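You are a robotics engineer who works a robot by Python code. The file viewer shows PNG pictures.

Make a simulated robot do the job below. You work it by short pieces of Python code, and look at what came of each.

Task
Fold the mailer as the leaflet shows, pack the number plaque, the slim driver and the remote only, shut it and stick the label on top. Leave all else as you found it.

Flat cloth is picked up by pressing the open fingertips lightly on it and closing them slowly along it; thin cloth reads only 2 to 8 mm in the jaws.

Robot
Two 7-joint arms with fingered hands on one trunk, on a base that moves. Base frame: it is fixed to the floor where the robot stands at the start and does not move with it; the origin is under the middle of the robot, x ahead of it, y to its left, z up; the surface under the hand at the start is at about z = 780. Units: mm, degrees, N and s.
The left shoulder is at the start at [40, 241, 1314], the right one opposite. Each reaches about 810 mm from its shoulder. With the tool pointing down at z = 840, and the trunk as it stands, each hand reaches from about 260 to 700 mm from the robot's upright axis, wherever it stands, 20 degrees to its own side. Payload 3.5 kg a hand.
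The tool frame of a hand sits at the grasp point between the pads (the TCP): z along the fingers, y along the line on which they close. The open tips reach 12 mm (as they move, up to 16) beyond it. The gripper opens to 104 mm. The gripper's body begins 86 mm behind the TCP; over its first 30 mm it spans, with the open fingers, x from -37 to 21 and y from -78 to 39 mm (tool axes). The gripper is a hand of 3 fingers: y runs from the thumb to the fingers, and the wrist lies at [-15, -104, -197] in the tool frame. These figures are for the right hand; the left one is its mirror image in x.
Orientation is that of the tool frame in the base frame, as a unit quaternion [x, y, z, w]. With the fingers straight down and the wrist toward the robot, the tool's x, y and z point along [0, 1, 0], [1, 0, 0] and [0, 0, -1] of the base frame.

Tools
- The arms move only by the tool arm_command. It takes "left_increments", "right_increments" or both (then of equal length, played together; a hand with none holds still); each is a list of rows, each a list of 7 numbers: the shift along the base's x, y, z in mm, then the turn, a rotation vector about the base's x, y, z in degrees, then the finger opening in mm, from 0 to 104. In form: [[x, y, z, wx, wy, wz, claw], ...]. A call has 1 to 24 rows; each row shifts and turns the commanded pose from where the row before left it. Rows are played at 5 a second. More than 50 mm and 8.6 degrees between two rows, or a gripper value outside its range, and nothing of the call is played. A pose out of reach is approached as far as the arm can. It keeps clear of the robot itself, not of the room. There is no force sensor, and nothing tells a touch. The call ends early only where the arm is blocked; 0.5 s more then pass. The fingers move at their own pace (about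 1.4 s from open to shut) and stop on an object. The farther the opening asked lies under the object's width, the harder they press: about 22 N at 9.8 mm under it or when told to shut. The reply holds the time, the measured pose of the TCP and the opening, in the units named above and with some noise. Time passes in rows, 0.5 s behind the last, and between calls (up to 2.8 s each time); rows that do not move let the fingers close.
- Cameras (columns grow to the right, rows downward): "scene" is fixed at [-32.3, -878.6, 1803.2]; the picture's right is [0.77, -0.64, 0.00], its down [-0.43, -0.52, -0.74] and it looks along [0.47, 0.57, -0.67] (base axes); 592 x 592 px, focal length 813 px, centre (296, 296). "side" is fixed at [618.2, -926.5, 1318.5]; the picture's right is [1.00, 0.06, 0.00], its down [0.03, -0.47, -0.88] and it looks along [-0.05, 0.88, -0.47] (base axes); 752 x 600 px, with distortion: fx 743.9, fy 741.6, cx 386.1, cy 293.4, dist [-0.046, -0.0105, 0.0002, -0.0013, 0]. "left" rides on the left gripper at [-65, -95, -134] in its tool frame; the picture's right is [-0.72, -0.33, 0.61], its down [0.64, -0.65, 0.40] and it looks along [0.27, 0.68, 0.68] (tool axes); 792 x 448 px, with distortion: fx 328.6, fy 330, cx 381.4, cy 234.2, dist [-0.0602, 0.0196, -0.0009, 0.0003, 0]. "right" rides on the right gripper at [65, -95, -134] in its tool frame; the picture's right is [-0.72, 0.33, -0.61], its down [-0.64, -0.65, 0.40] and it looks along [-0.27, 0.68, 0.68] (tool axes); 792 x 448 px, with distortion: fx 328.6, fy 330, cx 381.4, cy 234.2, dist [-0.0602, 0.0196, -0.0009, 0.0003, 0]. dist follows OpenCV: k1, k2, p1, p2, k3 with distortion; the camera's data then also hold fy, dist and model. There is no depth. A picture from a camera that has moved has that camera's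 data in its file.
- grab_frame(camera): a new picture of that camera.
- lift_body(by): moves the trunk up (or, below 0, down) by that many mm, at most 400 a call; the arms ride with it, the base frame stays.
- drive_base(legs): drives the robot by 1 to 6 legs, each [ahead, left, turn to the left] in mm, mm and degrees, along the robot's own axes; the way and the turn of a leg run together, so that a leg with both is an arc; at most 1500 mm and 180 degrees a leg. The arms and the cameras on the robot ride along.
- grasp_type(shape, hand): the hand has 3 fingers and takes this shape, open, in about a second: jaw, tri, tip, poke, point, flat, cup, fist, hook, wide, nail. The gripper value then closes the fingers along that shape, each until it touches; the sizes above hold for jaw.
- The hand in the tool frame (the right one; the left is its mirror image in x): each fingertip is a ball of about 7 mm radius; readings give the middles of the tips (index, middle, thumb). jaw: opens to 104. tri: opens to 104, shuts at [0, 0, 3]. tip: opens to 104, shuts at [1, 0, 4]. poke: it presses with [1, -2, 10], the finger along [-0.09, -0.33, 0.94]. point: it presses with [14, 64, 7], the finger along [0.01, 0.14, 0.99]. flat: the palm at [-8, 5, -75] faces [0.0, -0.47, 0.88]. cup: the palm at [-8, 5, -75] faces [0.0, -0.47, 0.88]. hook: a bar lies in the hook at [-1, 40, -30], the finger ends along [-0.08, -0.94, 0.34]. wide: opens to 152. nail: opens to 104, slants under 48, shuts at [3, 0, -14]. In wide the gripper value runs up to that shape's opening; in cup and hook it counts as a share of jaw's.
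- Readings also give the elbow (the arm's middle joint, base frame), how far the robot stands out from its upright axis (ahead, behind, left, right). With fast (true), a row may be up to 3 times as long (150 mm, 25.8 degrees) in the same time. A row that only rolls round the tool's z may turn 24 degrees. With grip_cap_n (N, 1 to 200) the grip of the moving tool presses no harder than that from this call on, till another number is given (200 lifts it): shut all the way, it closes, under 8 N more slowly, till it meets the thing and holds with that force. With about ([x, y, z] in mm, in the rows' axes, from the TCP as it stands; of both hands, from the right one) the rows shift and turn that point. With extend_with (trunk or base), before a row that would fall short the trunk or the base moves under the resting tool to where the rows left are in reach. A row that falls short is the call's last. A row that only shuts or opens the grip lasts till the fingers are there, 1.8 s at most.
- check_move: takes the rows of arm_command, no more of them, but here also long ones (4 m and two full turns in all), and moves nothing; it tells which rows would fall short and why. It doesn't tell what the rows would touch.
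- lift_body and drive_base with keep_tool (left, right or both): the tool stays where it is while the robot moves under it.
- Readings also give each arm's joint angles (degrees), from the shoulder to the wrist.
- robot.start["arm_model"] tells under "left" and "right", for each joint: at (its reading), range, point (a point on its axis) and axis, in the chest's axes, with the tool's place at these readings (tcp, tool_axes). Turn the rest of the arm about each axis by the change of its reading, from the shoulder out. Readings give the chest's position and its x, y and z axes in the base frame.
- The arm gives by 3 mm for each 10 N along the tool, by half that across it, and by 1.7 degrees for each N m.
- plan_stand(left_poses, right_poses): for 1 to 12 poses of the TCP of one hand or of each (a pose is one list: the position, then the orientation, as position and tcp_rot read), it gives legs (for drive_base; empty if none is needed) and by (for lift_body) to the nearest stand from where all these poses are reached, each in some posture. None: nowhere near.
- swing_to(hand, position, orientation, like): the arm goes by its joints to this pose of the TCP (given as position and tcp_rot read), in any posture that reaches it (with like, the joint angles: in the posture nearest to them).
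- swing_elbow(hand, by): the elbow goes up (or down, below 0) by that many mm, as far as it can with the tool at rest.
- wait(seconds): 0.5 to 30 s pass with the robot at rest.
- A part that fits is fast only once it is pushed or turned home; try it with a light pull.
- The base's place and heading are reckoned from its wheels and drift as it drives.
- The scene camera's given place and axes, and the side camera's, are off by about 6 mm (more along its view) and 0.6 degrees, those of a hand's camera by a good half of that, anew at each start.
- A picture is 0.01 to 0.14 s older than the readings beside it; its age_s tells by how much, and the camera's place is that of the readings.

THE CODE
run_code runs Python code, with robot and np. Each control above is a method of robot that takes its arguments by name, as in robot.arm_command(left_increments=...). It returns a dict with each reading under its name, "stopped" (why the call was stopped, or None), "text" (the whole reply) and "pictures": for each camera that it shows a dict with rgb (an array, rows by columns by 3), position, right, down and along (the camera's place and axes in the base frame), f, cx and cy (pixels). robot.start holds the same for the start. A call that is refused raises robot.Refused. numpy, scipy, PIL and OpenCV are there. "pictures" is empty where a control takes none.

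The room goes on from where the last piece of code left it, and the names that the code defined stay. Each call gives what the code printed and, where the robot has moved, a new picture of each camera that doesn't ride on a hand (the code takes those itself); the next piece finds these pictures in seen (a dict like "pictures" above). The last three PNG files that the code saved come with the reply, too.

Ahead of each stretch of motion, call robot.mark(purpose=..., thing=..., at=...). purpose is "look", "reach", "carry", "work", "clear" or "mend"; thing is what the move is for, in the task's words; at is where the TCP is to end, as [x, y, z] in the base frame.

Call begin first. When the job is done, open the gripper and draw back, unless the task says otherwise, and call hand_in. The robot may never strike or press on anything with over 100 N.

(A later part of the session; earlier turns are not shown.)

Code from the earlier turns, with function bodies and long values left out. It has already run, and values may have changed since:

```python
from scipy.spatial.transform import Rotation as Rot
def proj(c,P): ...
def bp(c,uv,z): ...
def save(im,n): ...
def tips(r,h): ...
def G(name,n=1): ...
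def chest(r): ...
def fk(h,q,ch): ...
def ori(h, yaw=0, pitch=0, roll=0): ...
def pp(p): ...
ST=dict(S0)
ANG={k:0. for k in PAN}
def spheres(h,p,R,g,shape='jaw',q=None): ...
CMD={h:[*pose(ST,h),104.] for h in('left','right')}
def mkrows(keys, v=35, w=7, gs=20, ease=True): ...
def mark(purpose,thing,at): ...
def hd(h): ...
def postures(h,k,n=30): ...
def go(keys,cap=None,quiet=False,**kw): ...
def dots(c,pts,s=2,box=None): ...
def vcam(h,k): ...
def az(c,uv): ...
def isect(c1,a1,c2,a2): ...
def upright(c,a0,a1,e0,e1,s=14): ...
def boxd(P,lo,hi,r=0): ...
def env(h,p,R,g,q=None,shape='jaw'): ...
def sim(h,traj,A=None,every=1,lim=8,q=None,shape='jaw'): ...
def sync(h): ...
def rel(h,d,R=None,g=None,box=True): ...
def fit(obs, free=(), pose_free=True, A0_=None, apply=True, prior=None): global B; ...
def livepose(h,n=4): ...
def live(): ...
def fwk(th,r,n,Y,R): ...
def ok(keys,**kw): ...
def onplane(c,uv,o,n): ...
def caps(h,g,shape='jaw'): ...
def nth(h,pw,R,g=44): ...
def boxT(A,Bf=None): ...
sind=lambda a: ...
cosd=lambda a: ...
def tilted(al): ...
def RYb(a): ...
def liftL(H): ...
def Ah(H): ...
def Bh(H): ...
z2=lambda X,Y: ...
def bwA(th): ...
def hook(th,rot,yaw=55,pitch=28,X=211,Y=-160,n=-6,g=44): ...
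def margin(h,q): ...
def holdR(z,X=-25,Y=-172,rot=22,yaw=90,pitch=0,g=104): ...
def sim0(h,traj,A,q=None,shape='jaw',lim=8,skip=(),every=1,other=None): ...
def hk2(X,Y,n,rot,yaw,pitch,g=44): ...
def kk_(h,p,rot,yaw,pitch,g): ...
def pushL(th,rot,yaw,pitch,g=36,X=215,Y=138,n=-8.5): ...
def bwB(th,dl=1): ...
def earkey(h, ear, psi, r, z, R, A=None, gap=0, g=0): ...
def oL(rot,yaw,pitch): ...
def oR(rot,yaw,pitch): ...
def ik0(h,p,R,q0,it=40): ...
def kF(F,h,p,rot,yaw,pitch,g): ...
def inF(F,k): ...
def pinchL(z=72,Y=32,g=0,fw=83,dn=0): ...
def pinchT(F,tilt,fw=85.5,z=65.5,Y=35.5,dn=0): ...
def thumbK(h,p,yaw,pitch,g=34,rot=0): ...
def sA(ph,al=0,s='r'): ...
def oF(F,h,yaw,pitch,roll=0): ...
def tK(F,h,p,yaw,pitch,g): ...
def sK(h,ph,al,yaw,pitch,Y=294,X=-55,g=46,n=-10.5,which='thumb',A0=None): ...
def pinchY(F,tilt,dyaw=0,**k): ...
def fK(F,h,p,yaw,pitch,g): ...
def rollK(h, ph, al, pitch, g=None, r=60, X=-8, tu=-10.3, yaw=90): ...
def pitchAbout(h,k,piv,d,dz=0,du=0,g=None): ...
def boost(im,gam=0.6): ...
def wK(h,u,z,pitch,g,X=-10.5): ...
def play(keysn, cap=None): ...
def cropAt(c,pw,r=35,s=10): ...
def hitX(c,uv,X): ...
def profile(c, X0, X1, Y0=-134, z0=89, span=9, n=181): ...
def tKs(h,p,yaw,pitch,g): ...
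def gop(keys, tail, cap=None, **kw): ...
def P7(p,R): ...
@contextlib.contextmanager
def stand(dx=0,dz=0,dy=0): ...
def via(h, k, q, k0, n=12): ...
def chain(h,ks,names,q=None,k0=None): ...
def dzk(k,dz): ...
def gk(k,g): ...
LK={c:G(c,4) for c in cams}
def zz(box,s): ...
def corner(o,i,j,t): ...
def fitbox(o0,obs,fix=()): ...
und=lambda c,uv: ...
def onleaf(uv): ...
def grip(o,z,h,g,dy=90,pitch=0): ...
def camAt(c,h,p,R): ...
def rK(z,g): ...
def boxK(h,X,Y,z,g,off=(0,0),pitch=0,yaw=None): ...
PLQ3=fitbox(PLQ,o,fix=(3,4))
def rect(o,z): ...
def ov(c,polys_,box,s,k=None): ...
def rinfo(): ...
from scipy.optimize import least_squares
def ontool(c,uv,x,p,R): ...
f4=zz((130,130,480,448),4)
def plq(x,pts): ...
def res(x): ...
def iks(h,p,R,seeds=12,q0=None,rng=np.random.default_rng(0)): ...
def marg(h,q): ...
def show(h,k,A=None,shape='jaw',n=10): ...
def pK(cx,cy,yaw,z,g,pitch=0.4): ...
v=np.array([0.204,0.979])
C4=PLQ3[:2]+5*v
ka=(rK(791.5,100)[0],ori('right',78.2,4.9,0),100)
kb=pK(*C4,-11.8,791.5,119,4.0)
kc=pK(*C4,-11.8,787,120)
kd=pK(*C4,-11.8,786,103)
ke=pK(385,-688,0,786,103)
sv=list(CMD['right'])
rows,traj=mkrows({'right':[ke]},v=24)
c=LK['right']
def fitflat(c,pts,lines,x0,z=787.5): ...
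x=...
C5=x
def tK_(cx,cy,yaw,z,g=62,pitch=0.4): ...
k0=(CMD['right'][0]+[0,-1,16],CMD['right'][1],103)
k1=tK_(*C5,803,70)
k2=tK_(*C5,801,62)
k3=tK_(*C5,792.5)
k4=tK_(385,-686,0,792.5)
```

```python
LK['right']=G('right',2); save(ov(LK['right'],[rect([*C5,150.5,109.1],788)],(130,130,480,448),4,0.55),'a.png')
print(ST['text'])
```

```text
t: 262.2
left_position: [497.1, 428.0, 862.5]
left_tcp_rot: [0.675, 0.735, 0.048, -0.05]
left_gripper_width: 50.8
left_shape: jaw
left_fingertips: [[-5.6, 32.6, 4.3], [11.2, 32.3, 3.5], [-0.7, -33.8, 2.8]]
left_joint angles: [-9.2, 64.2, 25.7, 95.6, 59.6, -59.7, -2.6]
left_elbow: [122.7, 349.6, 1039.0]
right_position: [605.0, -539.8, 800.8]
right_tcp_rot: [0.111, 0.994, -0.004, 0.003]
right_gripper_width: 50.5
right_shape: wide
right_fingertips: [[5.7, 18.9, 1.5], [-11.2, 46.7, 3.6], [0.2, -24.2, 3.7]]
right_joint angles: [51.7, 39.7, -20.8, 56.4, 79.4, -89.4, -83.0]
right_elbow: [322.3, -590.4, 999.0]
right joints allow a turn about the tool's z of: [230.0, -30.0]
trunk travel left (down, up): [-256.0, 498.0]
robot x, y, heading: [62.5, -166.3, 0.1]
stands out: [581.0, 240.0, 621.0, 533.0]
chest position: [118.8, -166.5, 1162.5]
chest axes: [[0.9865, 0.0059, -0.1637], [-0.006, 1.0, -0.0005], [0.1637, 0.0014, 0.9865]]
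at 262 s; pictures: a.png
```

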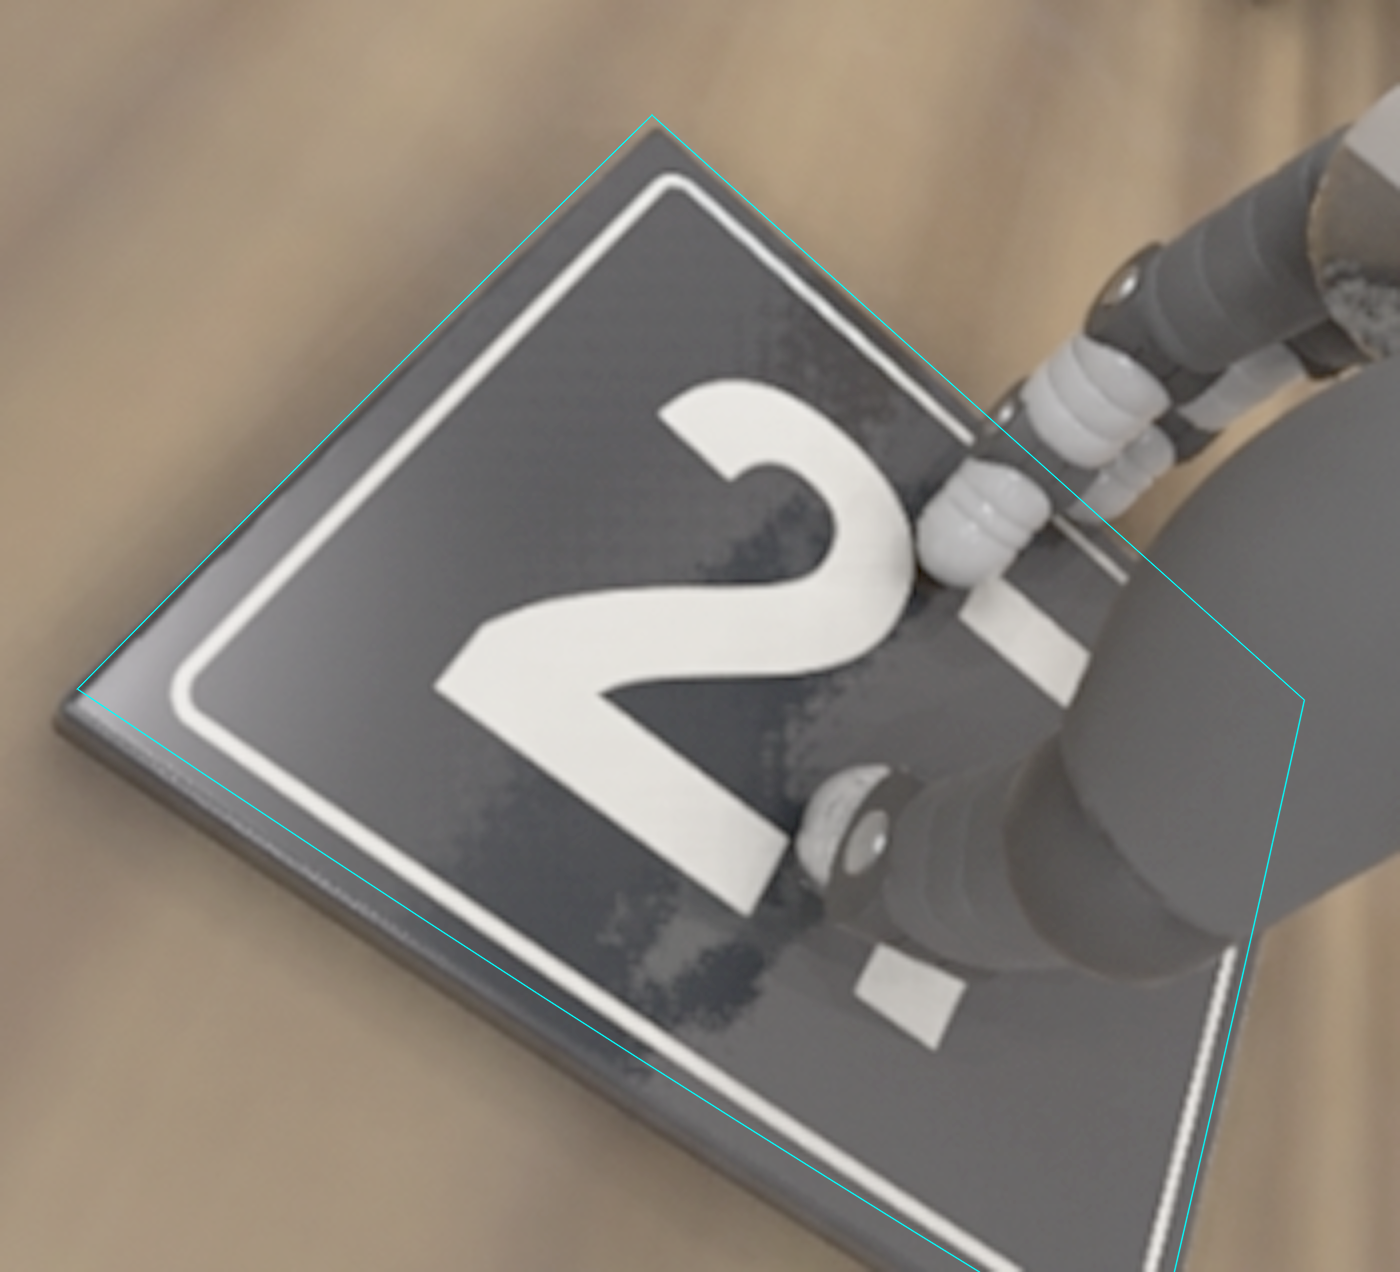

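```python
k4=tK_(385,-682,0,793.3)
go({'right':[k4]},v=26); rinfo()
LK['right']=G('right',2); save(ov(LK['right'],[rect([385,-682,0,150.5,109.1],788),np.array([[266,-750,780],[700,-750,780],[700,-500,780],[266,-500,780.]])],(0,0,792,448),2,0.7),'a.png')
```

```text
t 264.8 11 rows
left: box [-94.8, 598.0, 82.0] err [-1.7, 1.5, 0.0] rot [-0.1, -0.1, -0.1] g 50.8 q [-9, 64, 26, 96, 60, -60, -3] tips [[-61.8, 596.3, 77.0], [-63.8, 612.8, 80.1], [-128.4, 594.4, 79.1]]
right: box [-190.3, -511.8, 22.0] err [2.4, -1.6, 8.7] rot [-0.2, -0.3, -0.2] g 60.8 q [-5, 68, 11, 78, 105, -92, -107] tips [[-196.2, -474.8, 18.8], [-179.1, -468.9, 18.1], [-186.7, -547.1, 18.2]]
  tcp [386.6, -678.8, 802.0] pitch 0.23 g 60.8 tool tips [[5.5, 37.0, 3.3], [-11.6, 42.7, 4.1], [-3.2, -35.4, 3.7]] 
  tips rel plaque (u,v,z) [[197.9, -125.2, 19.7], [182.3, -116.2, 19.0], [174.8, -194.4, 19.5]]
at 265 s; pictures: scene, side, a.png
```

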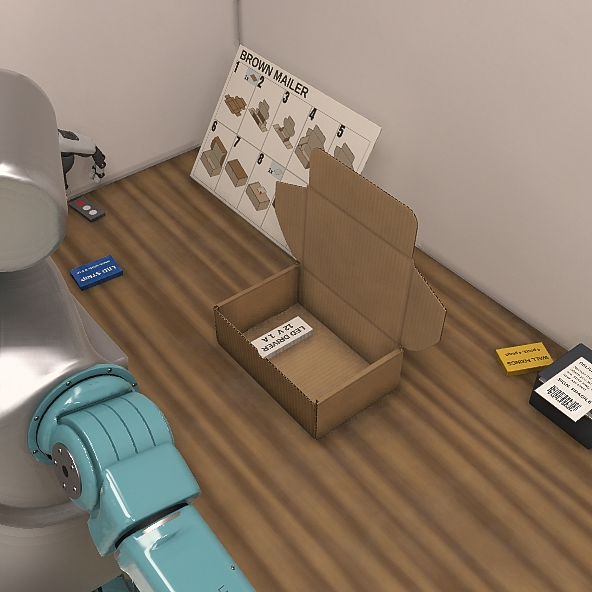

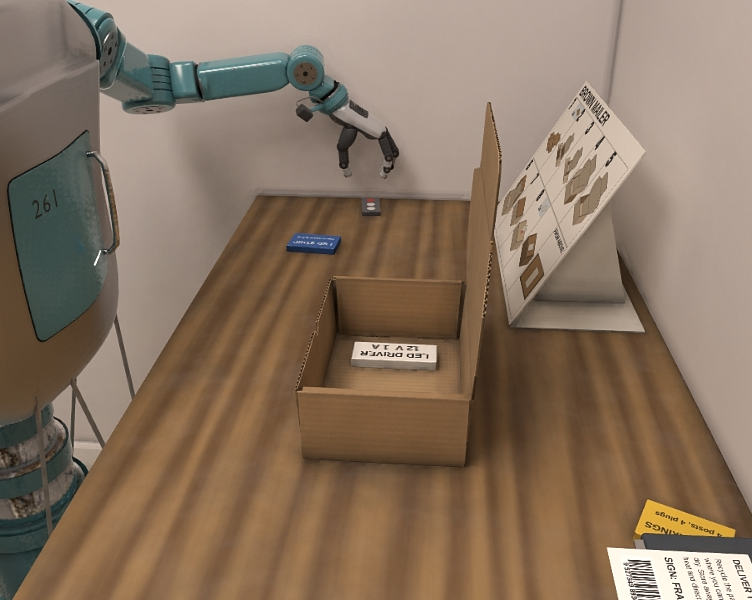

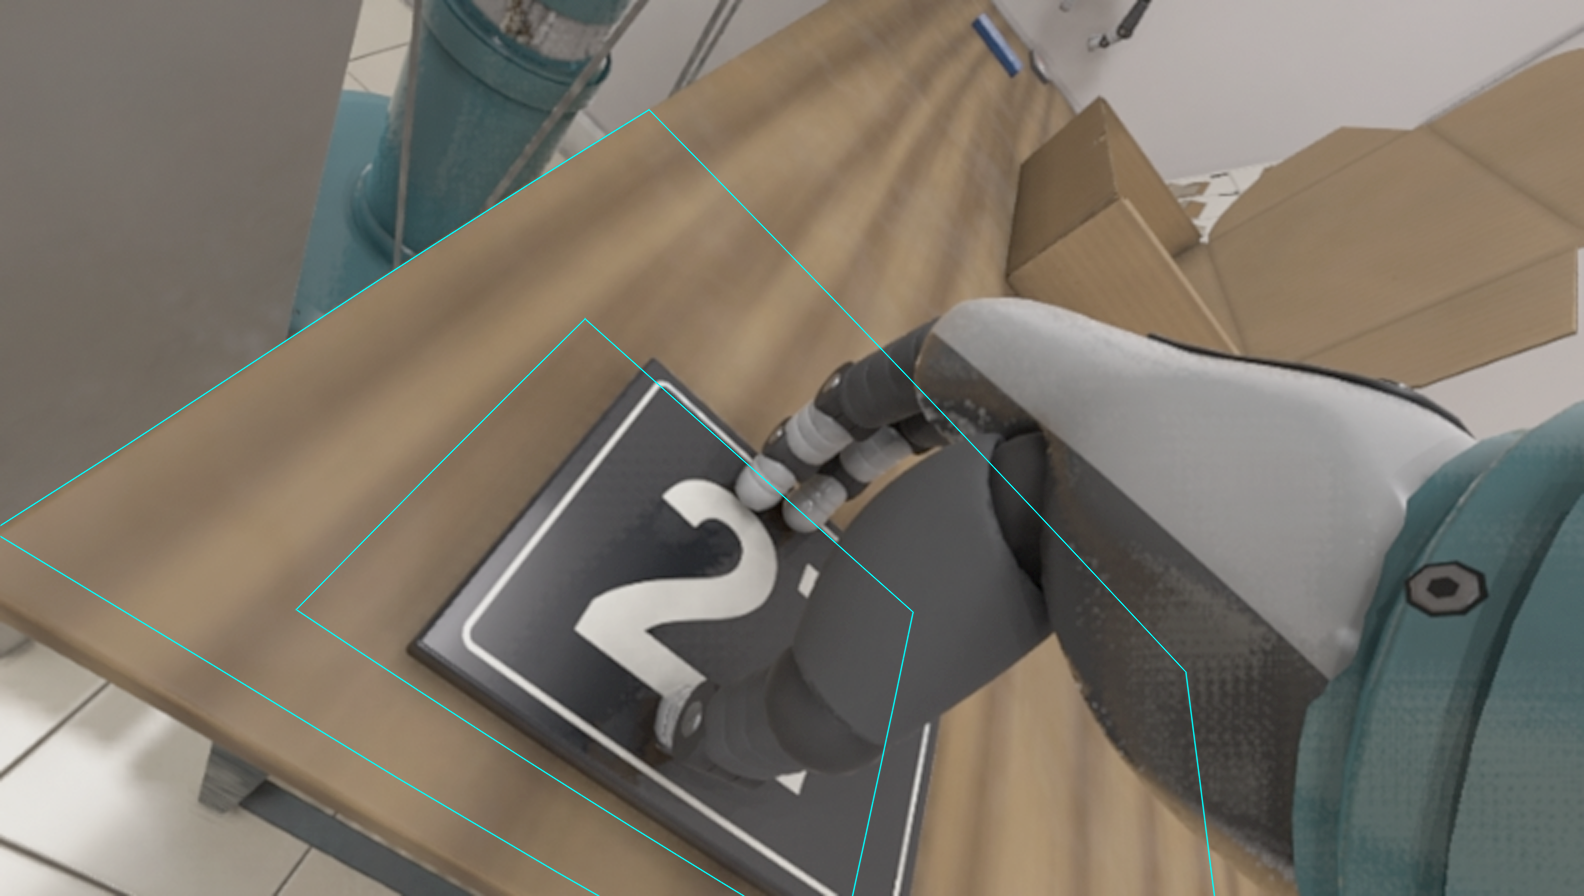

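```python
c=LK['right']
save(ov(c,[],(0,260,330,448),4,0.8),'a.png'); save(ov(c,[],(180,160,490,448),4,0.6),'b.png')
```

```text
at 265 s; pictures: a.png, b.png
```

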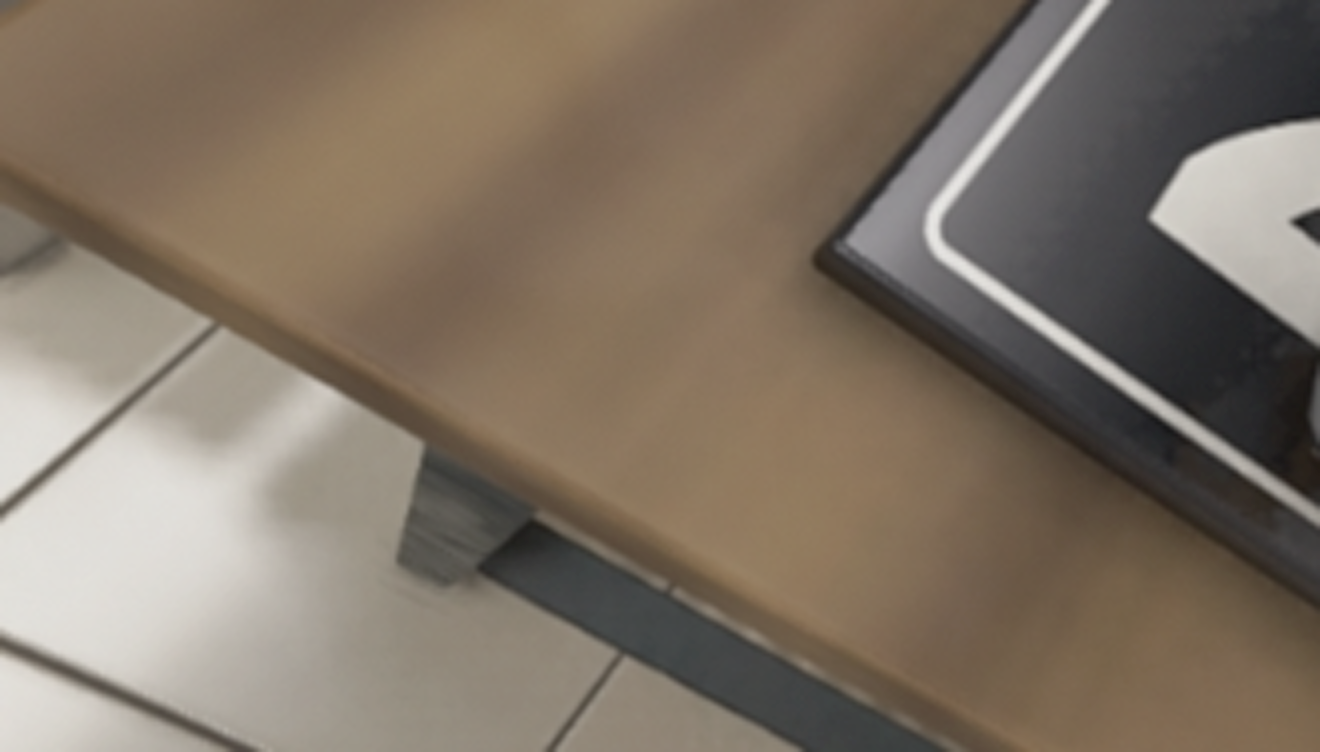

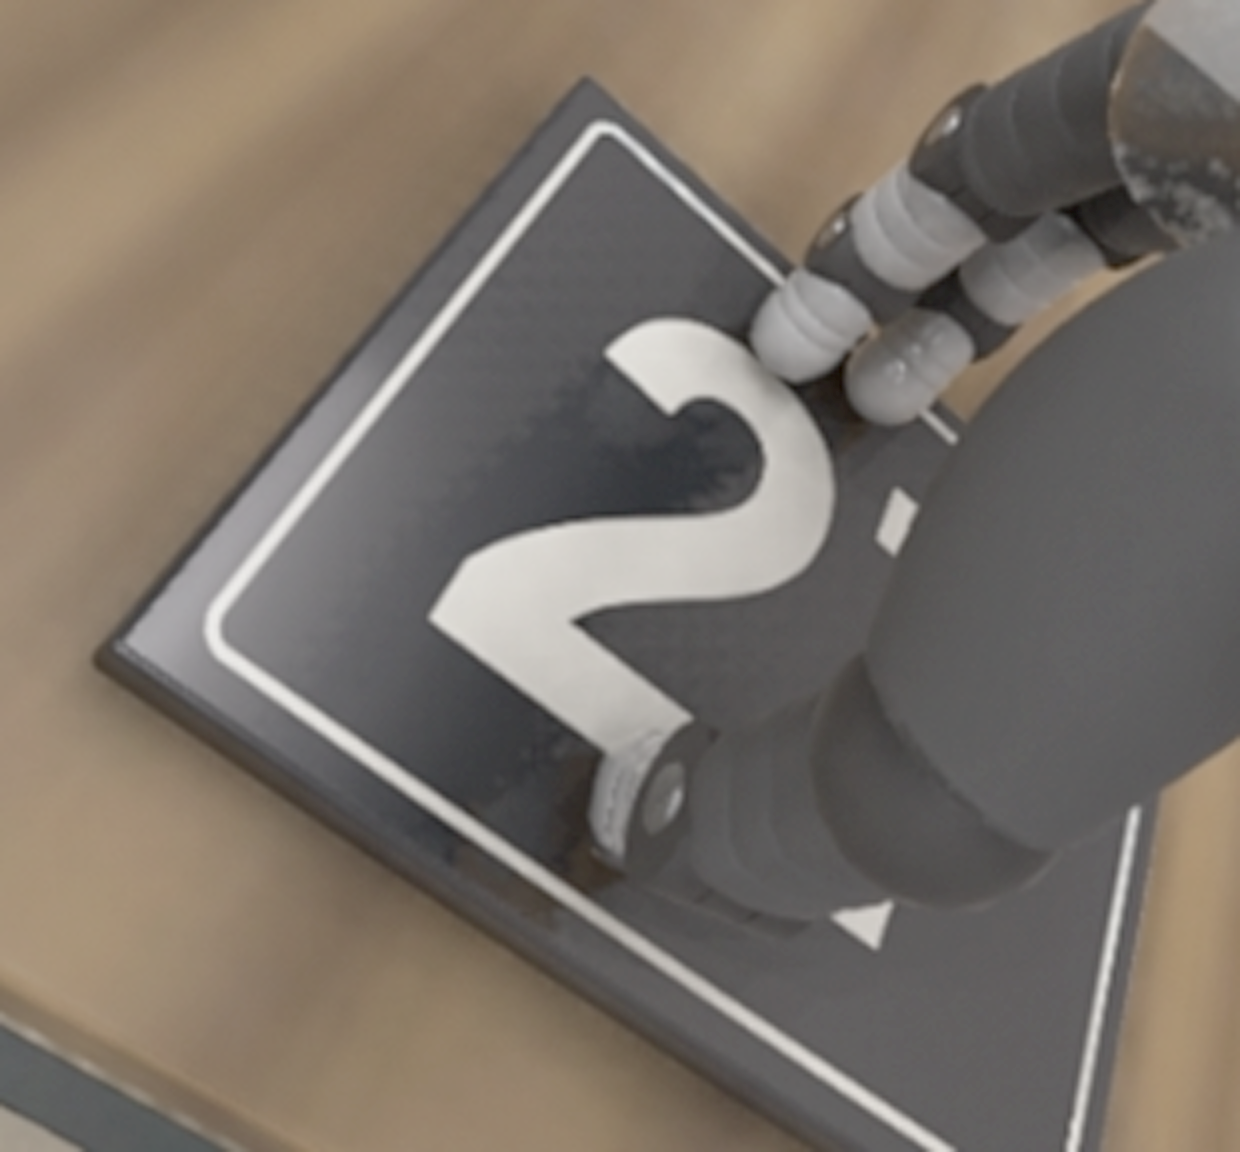

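```python
fa=zz((0,260,330,448),4); fb=zz((180,160,490,448),4)
for zt in(787.5,791):
    x=fitflat(c,[((-75.2,54.5,0),fb(587,76)),((-75.2,-54.5,0),fb(117,642))],[((75.2,-54.5,0),(75.2,54.5,0),fb(1160,810)),((75.2,-54.5,0),(75.2,54.5,0),fb(1100,1140)),((-75.2,-54.5,0),(75.2,-54.5,0),fb(700,1035)),((-75.2,54.5,0),(75.2,54.5,0),fb(955,412))],[410,-682,0],z=zt)
    print('edge top',pp(bp(c,np.array([fa(20,170),fa(400,390),fa(700,565),fa(1000,738)]),zt-8)))
print(pp(c['position']))
```

```text
[407.3, -675.0, -0.8] [0.2, 0.0, 0.7, -0.0, 0.8, 0.2, 0.6, 0.6]
edge top [[276.8, -757.3, 779.5], [309.9, -757.4, 779.5], [340.3, -757.4, 779.5], [374.9, -757.5, 779.5]]
[406.2, -676.4, -0.7] [0.7, -2.9, -1.6, -0.3, 2.0, 3.4, 1.2, 1.7]
edge top [[277.9, -757.7, 783.0], [310.2, -757.7, 783.0], [339.9, -757.7, 783.0], [373.7, -757.9, 783.0]]
[322.6, -773.7, 934.6]
at 265 s; pictures: none, as the robot has not moved
```

```python
k5=(CMD['right'][0]+[-20,-58,0],ori('right',90.6,0.0,0),62)
mark('work','number plaque',k5[0])
go({'right':[k5]},v=16); rinfo()
LK['right']=c=G('right',2); save(ov(c,[rect([387.3,-733,0,150.5,109.1],787.5),np.array([[266,-757.4,779.5],[700,-757.4,779.5],[700,-500,779.5],[266,-500,779.5]])],(180,160,490,448),4,0.6),'a.png')
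```

```text
t 266.3 5 rows
left: box [-94.6, 597.9, 82.2] err [-1.5, 1.4, 0.2] rot [-0.0, -0.0, -0.1] g 50.8 q [-9, 64, 26, 96, 60, -60, -3] tips [[-61.6, 596.3, 77.2], [-63.6, 612.7, 80.3], [-128.2, 594.3, 79.3]]
right: box [-211.1, -569.0, 22.1] err [0.8, -0.5, 8.8] rot [0.1, -0.2, -0.3] g 61.2 q [-2, 69, 10, 64, 105, -98, -119] tips [[-217.4, -531.0, 17.9], [-200.3, -526.0, 18.1], [-209.3, -603.8, 19.0]]
  tcp [365.0, -735.7, 802.1] pitch 0.11 g 61.2 tool tips [[5.6, 38.1, 4.3], [-11.6, 42.7, 4.1], [-1.0, -34.9, 3.0]] 
  tips rel plaque (u,v,z) [[208.1, -184.4, 19.1], [192.2, -176.3, 19.4], [186.3, -254.4, 20.8]]
at 266 s; pictures: scene, side, a.png
```

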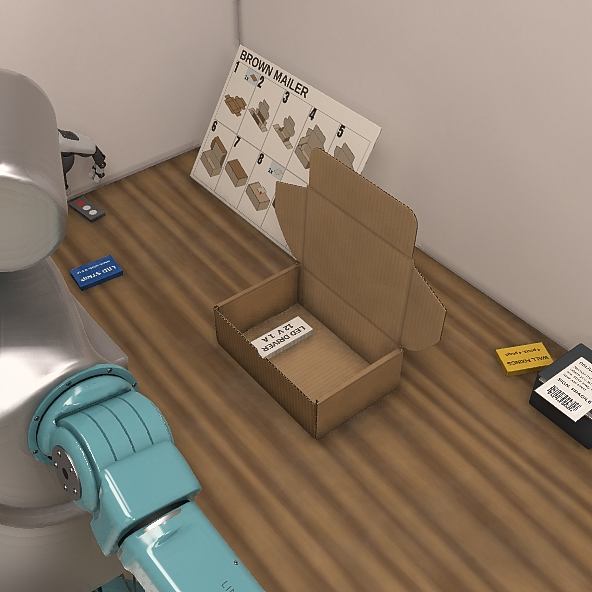

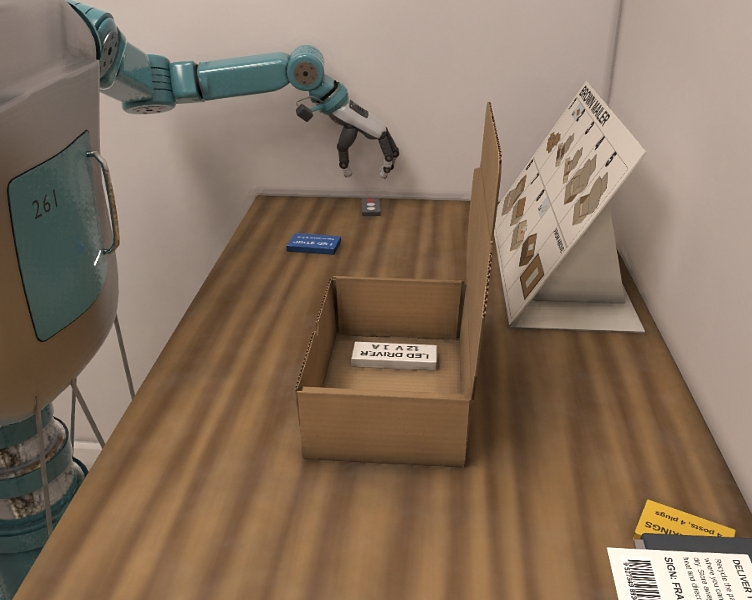

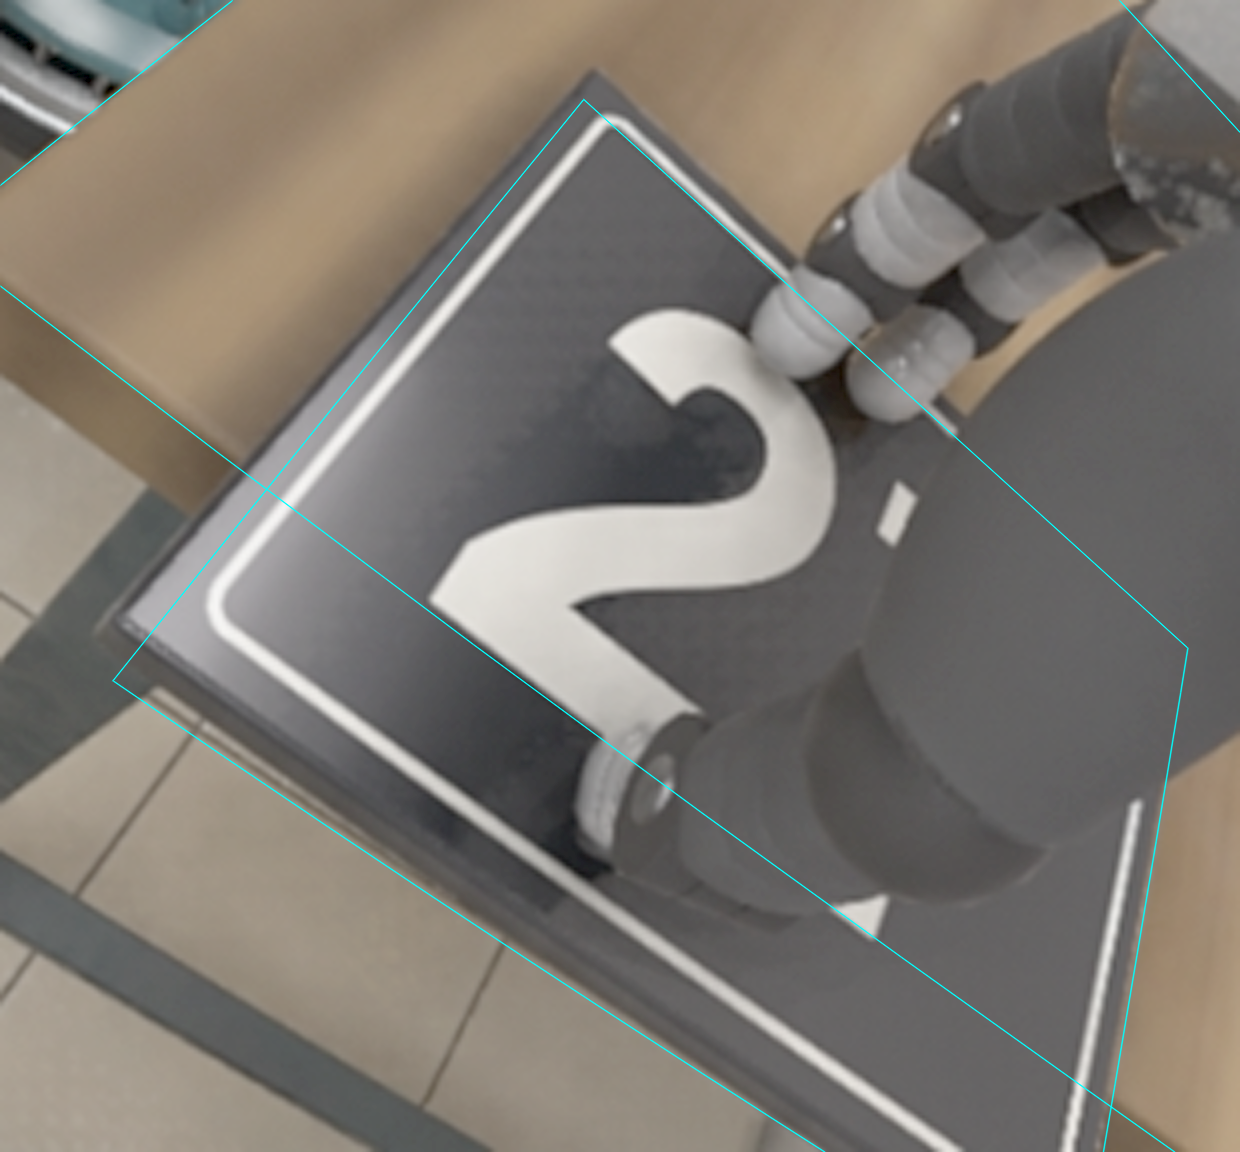

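```python
x=fitflat(c,[((-75.2,54.5,0),fb(594,68)),((-75.2,-54.5,0),fb(117,620))],[((75.2,-54.5,0),(75.2,54.5,0),fb(1160,810)),((75.2,-54.5,0),(75.2,54.5,0),fb(1098,1140)),((-75.2,-54.5,0),(75.2,-54.5,0),fb(700,1018)),((-75.2,54.5,0),(75.2,54.5,0),fb(957,405))],[385,-730,0])
print('edge',pp(bp(c,np.array([fb(10,280),fb(230,455),fb(1130,1105)]),779.5)))
C6=x
```

```text
[384.9, -728.0, -0.5] [-1.0, 1.1, 2.3, -0.0, 2.2, 1.7, 0.4, 1.4]
edge [[274.9, -756.1, 779.5], [306.7, -756.7, 779.5], [475.3, -755.4, 779.5]]
at 266 s; pictures: none, as the robot has not moved
```

```python
PE=np.array([384.9,-786.5]); PZ=784   # pinch edge middle after 4 mm more
def eK(inw,dz,g,pitch,yaw=-90.5):
    R=ori('right',yaw,pitch,0); return (np.array([PE[0]+1.2,PE[1]+inw,PZ+dz]),R,g)
def cl2(k,q=None):
    N,P,Rr=spheres('right',*k,q=q); o={}
    for nm,lo,hi in[('plq',[PE[0]-75,PE[1],780],[PE[0]+75,PE[1]+109,788.5]),('tab',[266,-757,745],[950,500,780])]:
        d=boxd(P,lo,hi)-Rr
        for n in set(N[d<14]): o[nm+':'+n]=round(float(d[N==n].min()),1)
    return o
p0=CMD['right'][0]
keys=[(p0+[0,-4,4],ori('right',90.6,-1,0),62),(p0+[2,-4,24],ori('right',88,-4,0),62),(np.array([400,-745,858.]),ori('right',45,-8,0),62),(np.array([415,-755,872.]),ori('right',-10,-14,0),64),(np.array([402,-768,852.]),ori('right',-62,-22,0),64),eK(14,32,64,-30),eK(15,7,60,-40),eK(17,1,44,-54)]
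rows,traj=mkrows({'right':keys},v=[6,14,30,30,30,20,12,8],w=8.2); q=np.array(ST['right_joint angles'])
for i,k in enumerate(traj['right']):
    q,e=ik0('right',k[0],k[1],q); print(i+1,pp(k[0]),np.round(q).astype(int).tolist(),round(e),np.round(fk('right',q,chest(ST))[2][3]).astype(int).tolist(),env('right',*k,q=q),cl2(k))
```

```text
1 [364.2, -737.9, 794.7] [0, 69, 8, 63, 104, -97, -120] 0 [153, -689, 1053] {} {'plq:thumb': -4.3, 'plq:index': -4.8, 'plq:middle': -5.4, 'tab:index': 3.7, 'tab:middle': 3.1}
2 [364.4, -739.2, 800.7] [-3, 70, 11, 65, 104, -97, -118] 0 [149, -691, 1058] {} {'plq:thumb': 2.6, 'plq:index': 0.4, 'plq:middle': -0.2, 'tab:index': 8.9, 'tab:middle': 8.3}
3 [365.6, -739.2, 813.4] [-9, 71, 16, 70, 105, -95, -114] 0 [140, -694, 1067] {} {'plq:index': 11.9, 'plq:middle': 11.3}
4 [367.8, -739.3, 822.5] [-12, 71, 21, 72, 104, -94, -110] 0 [135, -695, 1070] {} {}
5 [372.1, -739.8, 830.5] [-15, 71, 25, 74, 104, -93, -105] 0 [130, -695, 1070] {} {}
6 [378.0, -740.6, 837.9] [-17, 70, 29, 76, 103, -91, -98] 0 [124, -694, 1068] {} {}
7 [384.5, -741.7, 844.6] [-19, 69, 33, 78, 102, -89, -90] 0 [119, -693, 1066] {} {}
8 [390.9, -742.8, 850.3] [-20, 68, 36, 81, 100, -86, -81] 0 [114, -691, 1063] {} {}
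9 [396.4, -744.0, 854.8] [-21, 67, 39, 83, 98, -84, -73] 0 [109, -690, 1060] {} {}
10 [400.2, -745.1, 858.2] [-22, 66, 41, 85, 95, -82, -66] 0 [104, -689, 1058] {'stub': (39, 'elbow')} {}
11 [402.8, -746.1, 860.8] [-23, 65, 42, 87, 93, -80, -59] 0 [100, -687, 1057] {'stub': (37, 'elbow')} {}
12 [405.4, -747.2, 863.3] [-24, 64, 44, 89, 90, -78, -51] 0 [97, -686, 1055] {'stub': (35, 'elbow')} {}
13 [407.8, -748.3, 865.5] [-25, 64, 45, 91, 87, -77, -43] 0 [94, -686, 1055] {'stub': (34, 'elbow')} {}
14 [410.0, -749.4, 867.5] [-26, 63, 45, 93, 84, -76, -35] 0 [91, -685, 1055] {'stub': (33, 'elbow')} {}
15 [411.9, -750.6, 869.3] [-27, 63, 46, 95, 81, -75, -26] 0 [90, -685, 1055] {'stub': (34, 'elbow')} {}
16 [413.4, -751.9, 870.6] [-27, 64, 46, 96, 77, -74, -18] 0 [89, -685, 1056] {'stub': (35, 'elbow')} {}
17 [414.4, -753.2, 871.5] [-27, 64, 46, 97, 74, -74, -10] 0 [90, -686, 1057] {'stub': (36, 'elbow')} {}
18 [415.0, -754.5, 872.0] [-28, 64, 45, 98, 71, -75, -2] 0 [91, -687, 1059] {'stub': (37, 'elbow')} {}
19 [414.9, -755.9, 871.8] [-28, 65, 45, 99, 69, -75, 5] 0 [92, -687, 1060] {'stub': (39, 'elbow')} {}
20 [414.2, -757.5, 870.9] [-27, 65, 44, 99, 67, -76, 12] 0 [93, -688, 1061] {} {}
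21 [413.0, -759.2, 869.2] [-27, 65, 44, 99, 64, -78, 20] 0 [94, -688, 1062] {} {}
22 [411.5, -761.0, 867.0] [-27, 66, 43, 99, 62, -79, 27] 0 [96, -689, 1063] {} {}
23 [409.6, -762.8, 864.2] [-26, 66, 42, 99, 61, -80, 34] 0 [98, -689, 1063] {} {}
24 [407.4, -764.5, 860.9] [-26, 66, 41, 99, 60, -82, 41] 0 [100, -690, 1063] {} {}
25 [405.2, -766.1, 857.3] [-25, 67, 40, 98, 59, -83, 47] 0 [102, -690, 1064] {} {}
26 [402.8, -767.5, 853.4] [-24, 67, 38, 97, 59, -85, 52] 0 [105, -691, 1064] {} {}
27 [400.1, -768.8, 848.8] [-23, 67, 37, 95, 59, -86, 58] 0 [107, -691, 1063] {} {}
28 [395.7, -770.2, 841.9] [-23, 67, 36, 94, 59, -88, 65] 0 [107, -690, 1060] {} {}
29 [391.0, -771.4, 833.2] [-22, 66, 35, 93, 59, -89, 72] 0 [106, -688, 1055] {'stub': (37, 'elbow')} {}
30 [387.3, -772.2, 823.9] [-20, 65, 34, 91, 60, -89, 76] 0 [106, -686, 1050] {'stub': (32, 'elbow')} {}
31 [386.1, -772.5, 814.8] [-19, 65, 32, 88, 61, -89, 76] 0 [108, -685, 1048] {'stub': (30, 'elbow')} {'plq:index': 11.1, 'plq:middle': 10.5}
32 [386.1, -772.3, 803.9] [-17, 65, 29, 84, 64, -87, 73] 0 [114, -685, 1045] {'stub': (30, 'elbow')} {'plq:index': 8.8, 'plq:middle': 8.3}
33 [386.1, -771.8, 793.9] [-13, 65, 25, 78, 68, -86, 69] 0 [122, -684, 1043] {'stub': (31, 'elbow')} {'plq:index': 10.2, 'plq:middle': 10.2}
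34 [386.1, -771.1, 788.8] [-8, 65, 21, 71, 72, -87, 64] 0 [133, -684, 1042] {'stub': (35, 'elbow')} {'plq:index': 11.6, 'plq:middle': 12.9}
35 [386.1, -770.2, 785.6] [1, 65, 15, 61, 77, -90, 58] 0 [152, -683, 1039] {} {'plq:thumb': 11.9, 'plq:index': 10.1, 'plq:middle': 14.0}
36 [386.1, -769.5, 785.0] [8, 65, 10, 53, 78, -92, 53] 0 [168, -681, 1037] {} {'plq:thumb': 10.6, 'plq:index': 8.7, 'plq:middle': 13.2}
at 266 s; pictures: none, as the robot has not moved
```

```python
mark('reach','number plaque',eK(17,1,44,-54)[0])
go({'right':keys[:4]},v=[5,14,30,30],w=8.2); print(ST['right_elbow'])
if ST['right_elbow'][2]>1030:
    go({'right':keys[4:6]},v=[30,20],w=8.2); print(ST['right_elbow'])
LK['right']=c=G('right',2); save(ov(c,[rect([384.9,-732,-0.5,150.5,109.1],787.5),np.array([[266,-756,779.5],[700,-756,779.5],[700,-500,779.5],[266,-500,779.5]])],(0,0,792,448),2,0.7),'a.png')
```

```text
t 270.5 19 rows
left: box [-94.2, 597.6, 81.5] err [-1.1, 1.1, -0.5] rot [0.0, 0.1, -0.0] g 50.8 q [-9, 64, 26, 96, 60, -60, -3] tips [[-61.2, 596.0, 76.4], [-63.2, 612.4, 79.6], [-127.8, 593.9, 78.7]]
right: box [-161.0, -589.4, 91.2] err [-0.2, -1.8, -0.8] rot [0.0, 0.4, 0.0] g 62.6 q [-28, 65, 46, 98, 71, -75, 0] tips [[-124.7, -589.5, 77.5], [-125.9, -606.0, 77.3], [-198.8, -582.6, 98.5]]
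[91.6, -688.4, 1061.0]
t 273.0 11 rows
left: box [-94.4, 597.6, 81.6] err [-1.3, 1.1, -0.4] rot [0.0, 0.1, -0.0] g 50.8 q [-9, 64, 26, 96, 60, -60, -2] tips [[-61.4, 596.0, 76.5], [-63.4, 612.4, 79.7], [-128.0, 593.9, 78.8]]
right: box [-189.5, -608.1, 36.5] err [-0.1, -2.6, 0.5] rot [-0.1, -0.1, -0.4] g 62.6 q [-20, 64, 34, 89, 61, -89, 76] tips [[-183.9, -639.0, 13.8], [-200.4, -640.3, 13.1], [-188.8, -573.0, 53.8]]
[108.8, -687.8, 1042.4]
at 273 s; pictures: scene, side, a.png
```

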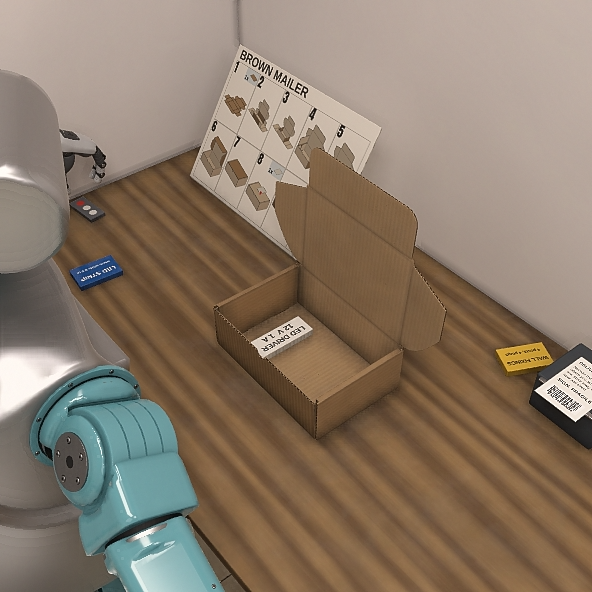

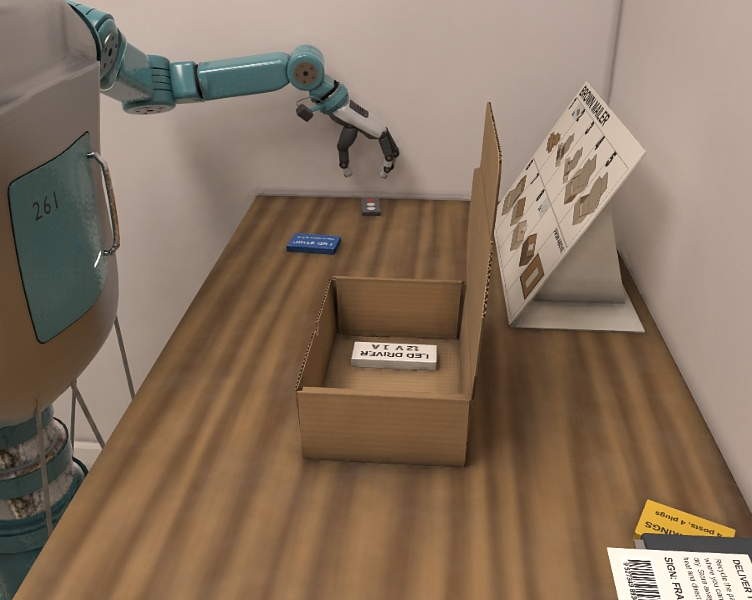

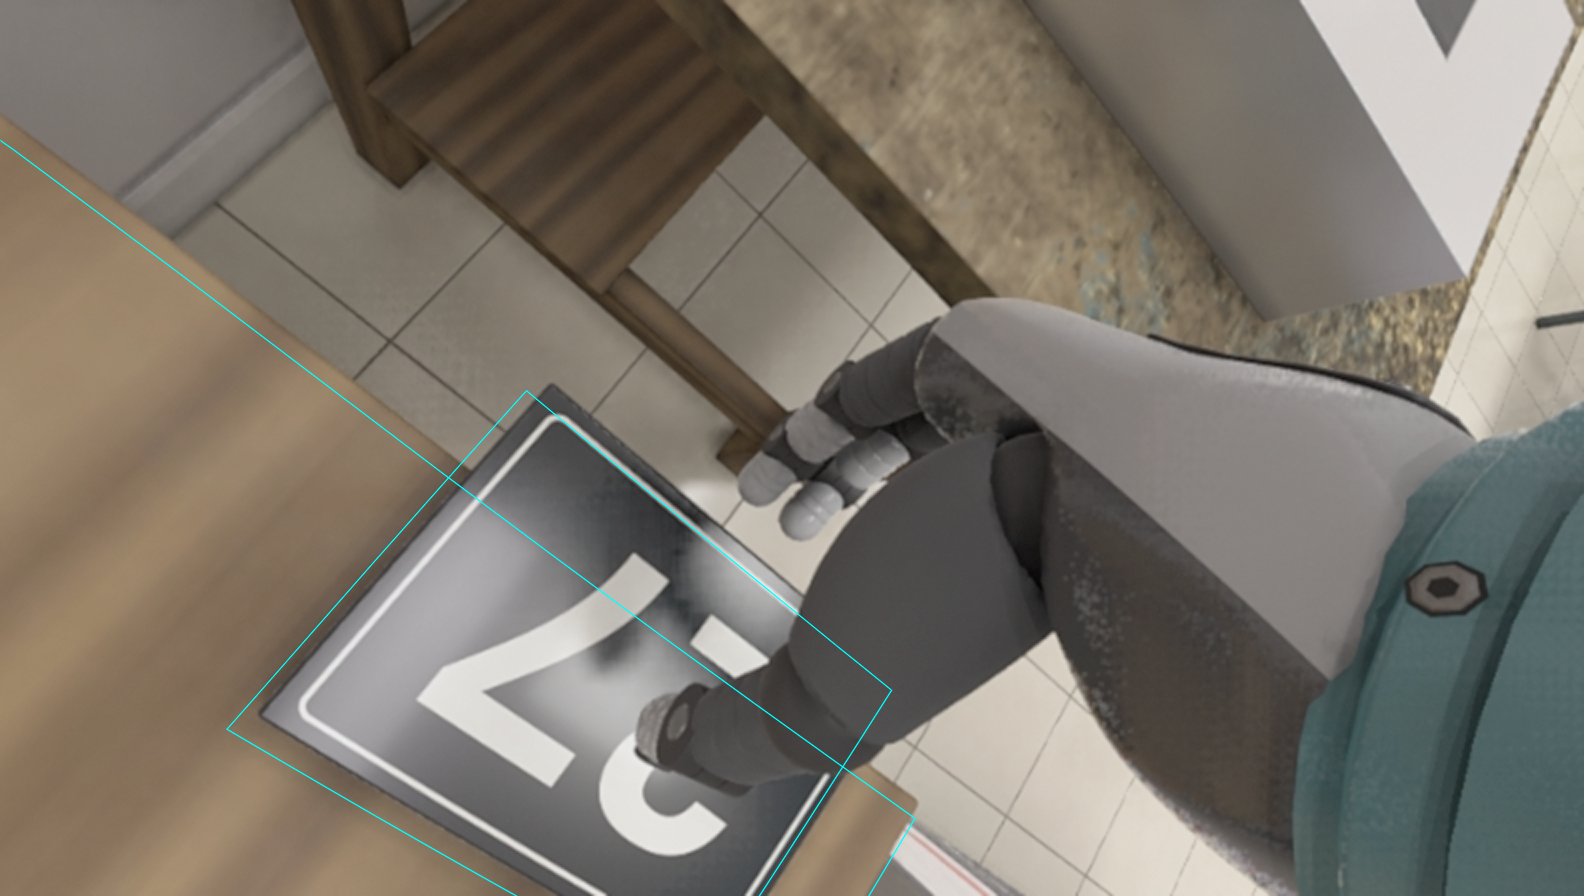

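```python
print('cam',pp(c['position']))
print('feet',pp(bp(c,np.array([z2(400,188),z2(360,152),z2(735,472),z2(720,458)]),0)))
for z in(600,700,780,850): print(z,'top edge',pp(bp(c,np.array([z2(700,0),z2(990,295)]),z)),'case foot',pp(bp(c,np.array([z2(1025,0),z2(1268,320)]),z)))
x2=fitflat(c,[((75.2,-54.5,0),z2(552,383)),((75.2,54.5,0),z2(260,713))],[((-75.2,-54.5,0),(-75.2,54.5,0),z2(838,778)),((-75.2,-54.5,0),(75.2,-54.5,0),z2(800,598)),((-75.2,54.5,0),(75.2,54.5,0),z2(570,893))],[385,-735,0])
print('edge',pp(bp(c,np.array([z2(5,122),z2(470,468),z2(875,768),z2(915,803)]),779.5)))
```

```text
cam [447.1, -763.1, 978.1]
feet [[809.3, -990.5, -0.0], [874.2, -992.1, 0.0], [196.6, -994.3, 0.0], [229.4, -995.8, 0.0]]
600 top edge [[551.4, -1066.7, 600.0], [277.4, -1077.6, 600.0]] case foot [[393.6, -1290.8, 600.0], [27.3, -1297.0, 600.0]]
700 top edge [[523.8, -986.4, 700.0], [322.3, -994.4, 700.0]] case foot [[407.8, -1151.3, 700.0], [138.3, -1155.8, 700.0]]
780 top edge [[501.7, -922.2, 780.0], [358.2, -927.9, 780.0]] case foot [[419.1, -1039.6, 780.0], [227.1, -1042.9, 780.0]]
850 top edge [[482.4, -866.0, 850.0], [389.6, -869.6, 850.0]] case foot [[429.0, -941.9, 850.0], [304.8, -944.0, 850.0]]
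[381.7, -738.2, -0.7] [-0.4, -0.9, -1.1, -0.3, 2.7, 2.7, 2.1]
edge [[586.5, -759.8, 779.5], [457.7, -761.5, 779.5], [291.9, -762.0, 779.5], [269.2, -760.3, 779.5]]
at 273 s; pictures: none, as the robot has not moved
```

```python
PE=np.array([383.3,-788.0])
keys=[eK(15,7,60,-40),eK(17,2,44,-53),eK(18,2,28,-55)]
if ok({'right':keys},v=[14,8,8],w=7,gs=10):
    go({'right':keys},v=[14,8,8],w=7,gs=12,quiet=True)
    play({'right':[(eK(18,2,0,-55),3)]},cap=200)
    print(pp(tips(ST,'right')),ST['right_fingertips'],ST['right_elbow'])
LK['right']=c=G('right',2); save(ov(c,[rect([381.7,-738.2,-0.7,150.5,109.1],787.5)],(100,100,520,448),3,0.7),'a.png')
```

```text
t 276.4
left: box [-94.5, 597.8, 81.4] err [-1.4, 1.3, -0.6] rot [0.0, 0.1, -0.0] g 50.8 q [-9, 64, 26, 96, 60, -60, -2] tips [[-61.5, 596.2, 76.3], [-63.5, 612.6, 79.5], [-128.1, 594.1, 78.6]]
right: box [-191.5, -604.4, 8.1] err [-0.4, -1.4, 2.1] rot [0.3, -0.1, -0.3] g 6.1 q [9, 65, 12, 52, 78, -94, 51] tips [[-183.2, -606.2, -2.4], [-201.0, -606.4, -1.6], [-191.0, -594.9, 17.1]]
[[392.3, -773.3, 777.6], [374.5, -773.2, 778.4], [384.7, -761.9, 797.1]] [[8.2, 9.7, 4.5], [-9.6, 9.1, 3.9], [0.5, -12.8, 2.7]] [171.5, -683.5, 1032.8]
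at 276 s; pictures: scene, side, a.png
```

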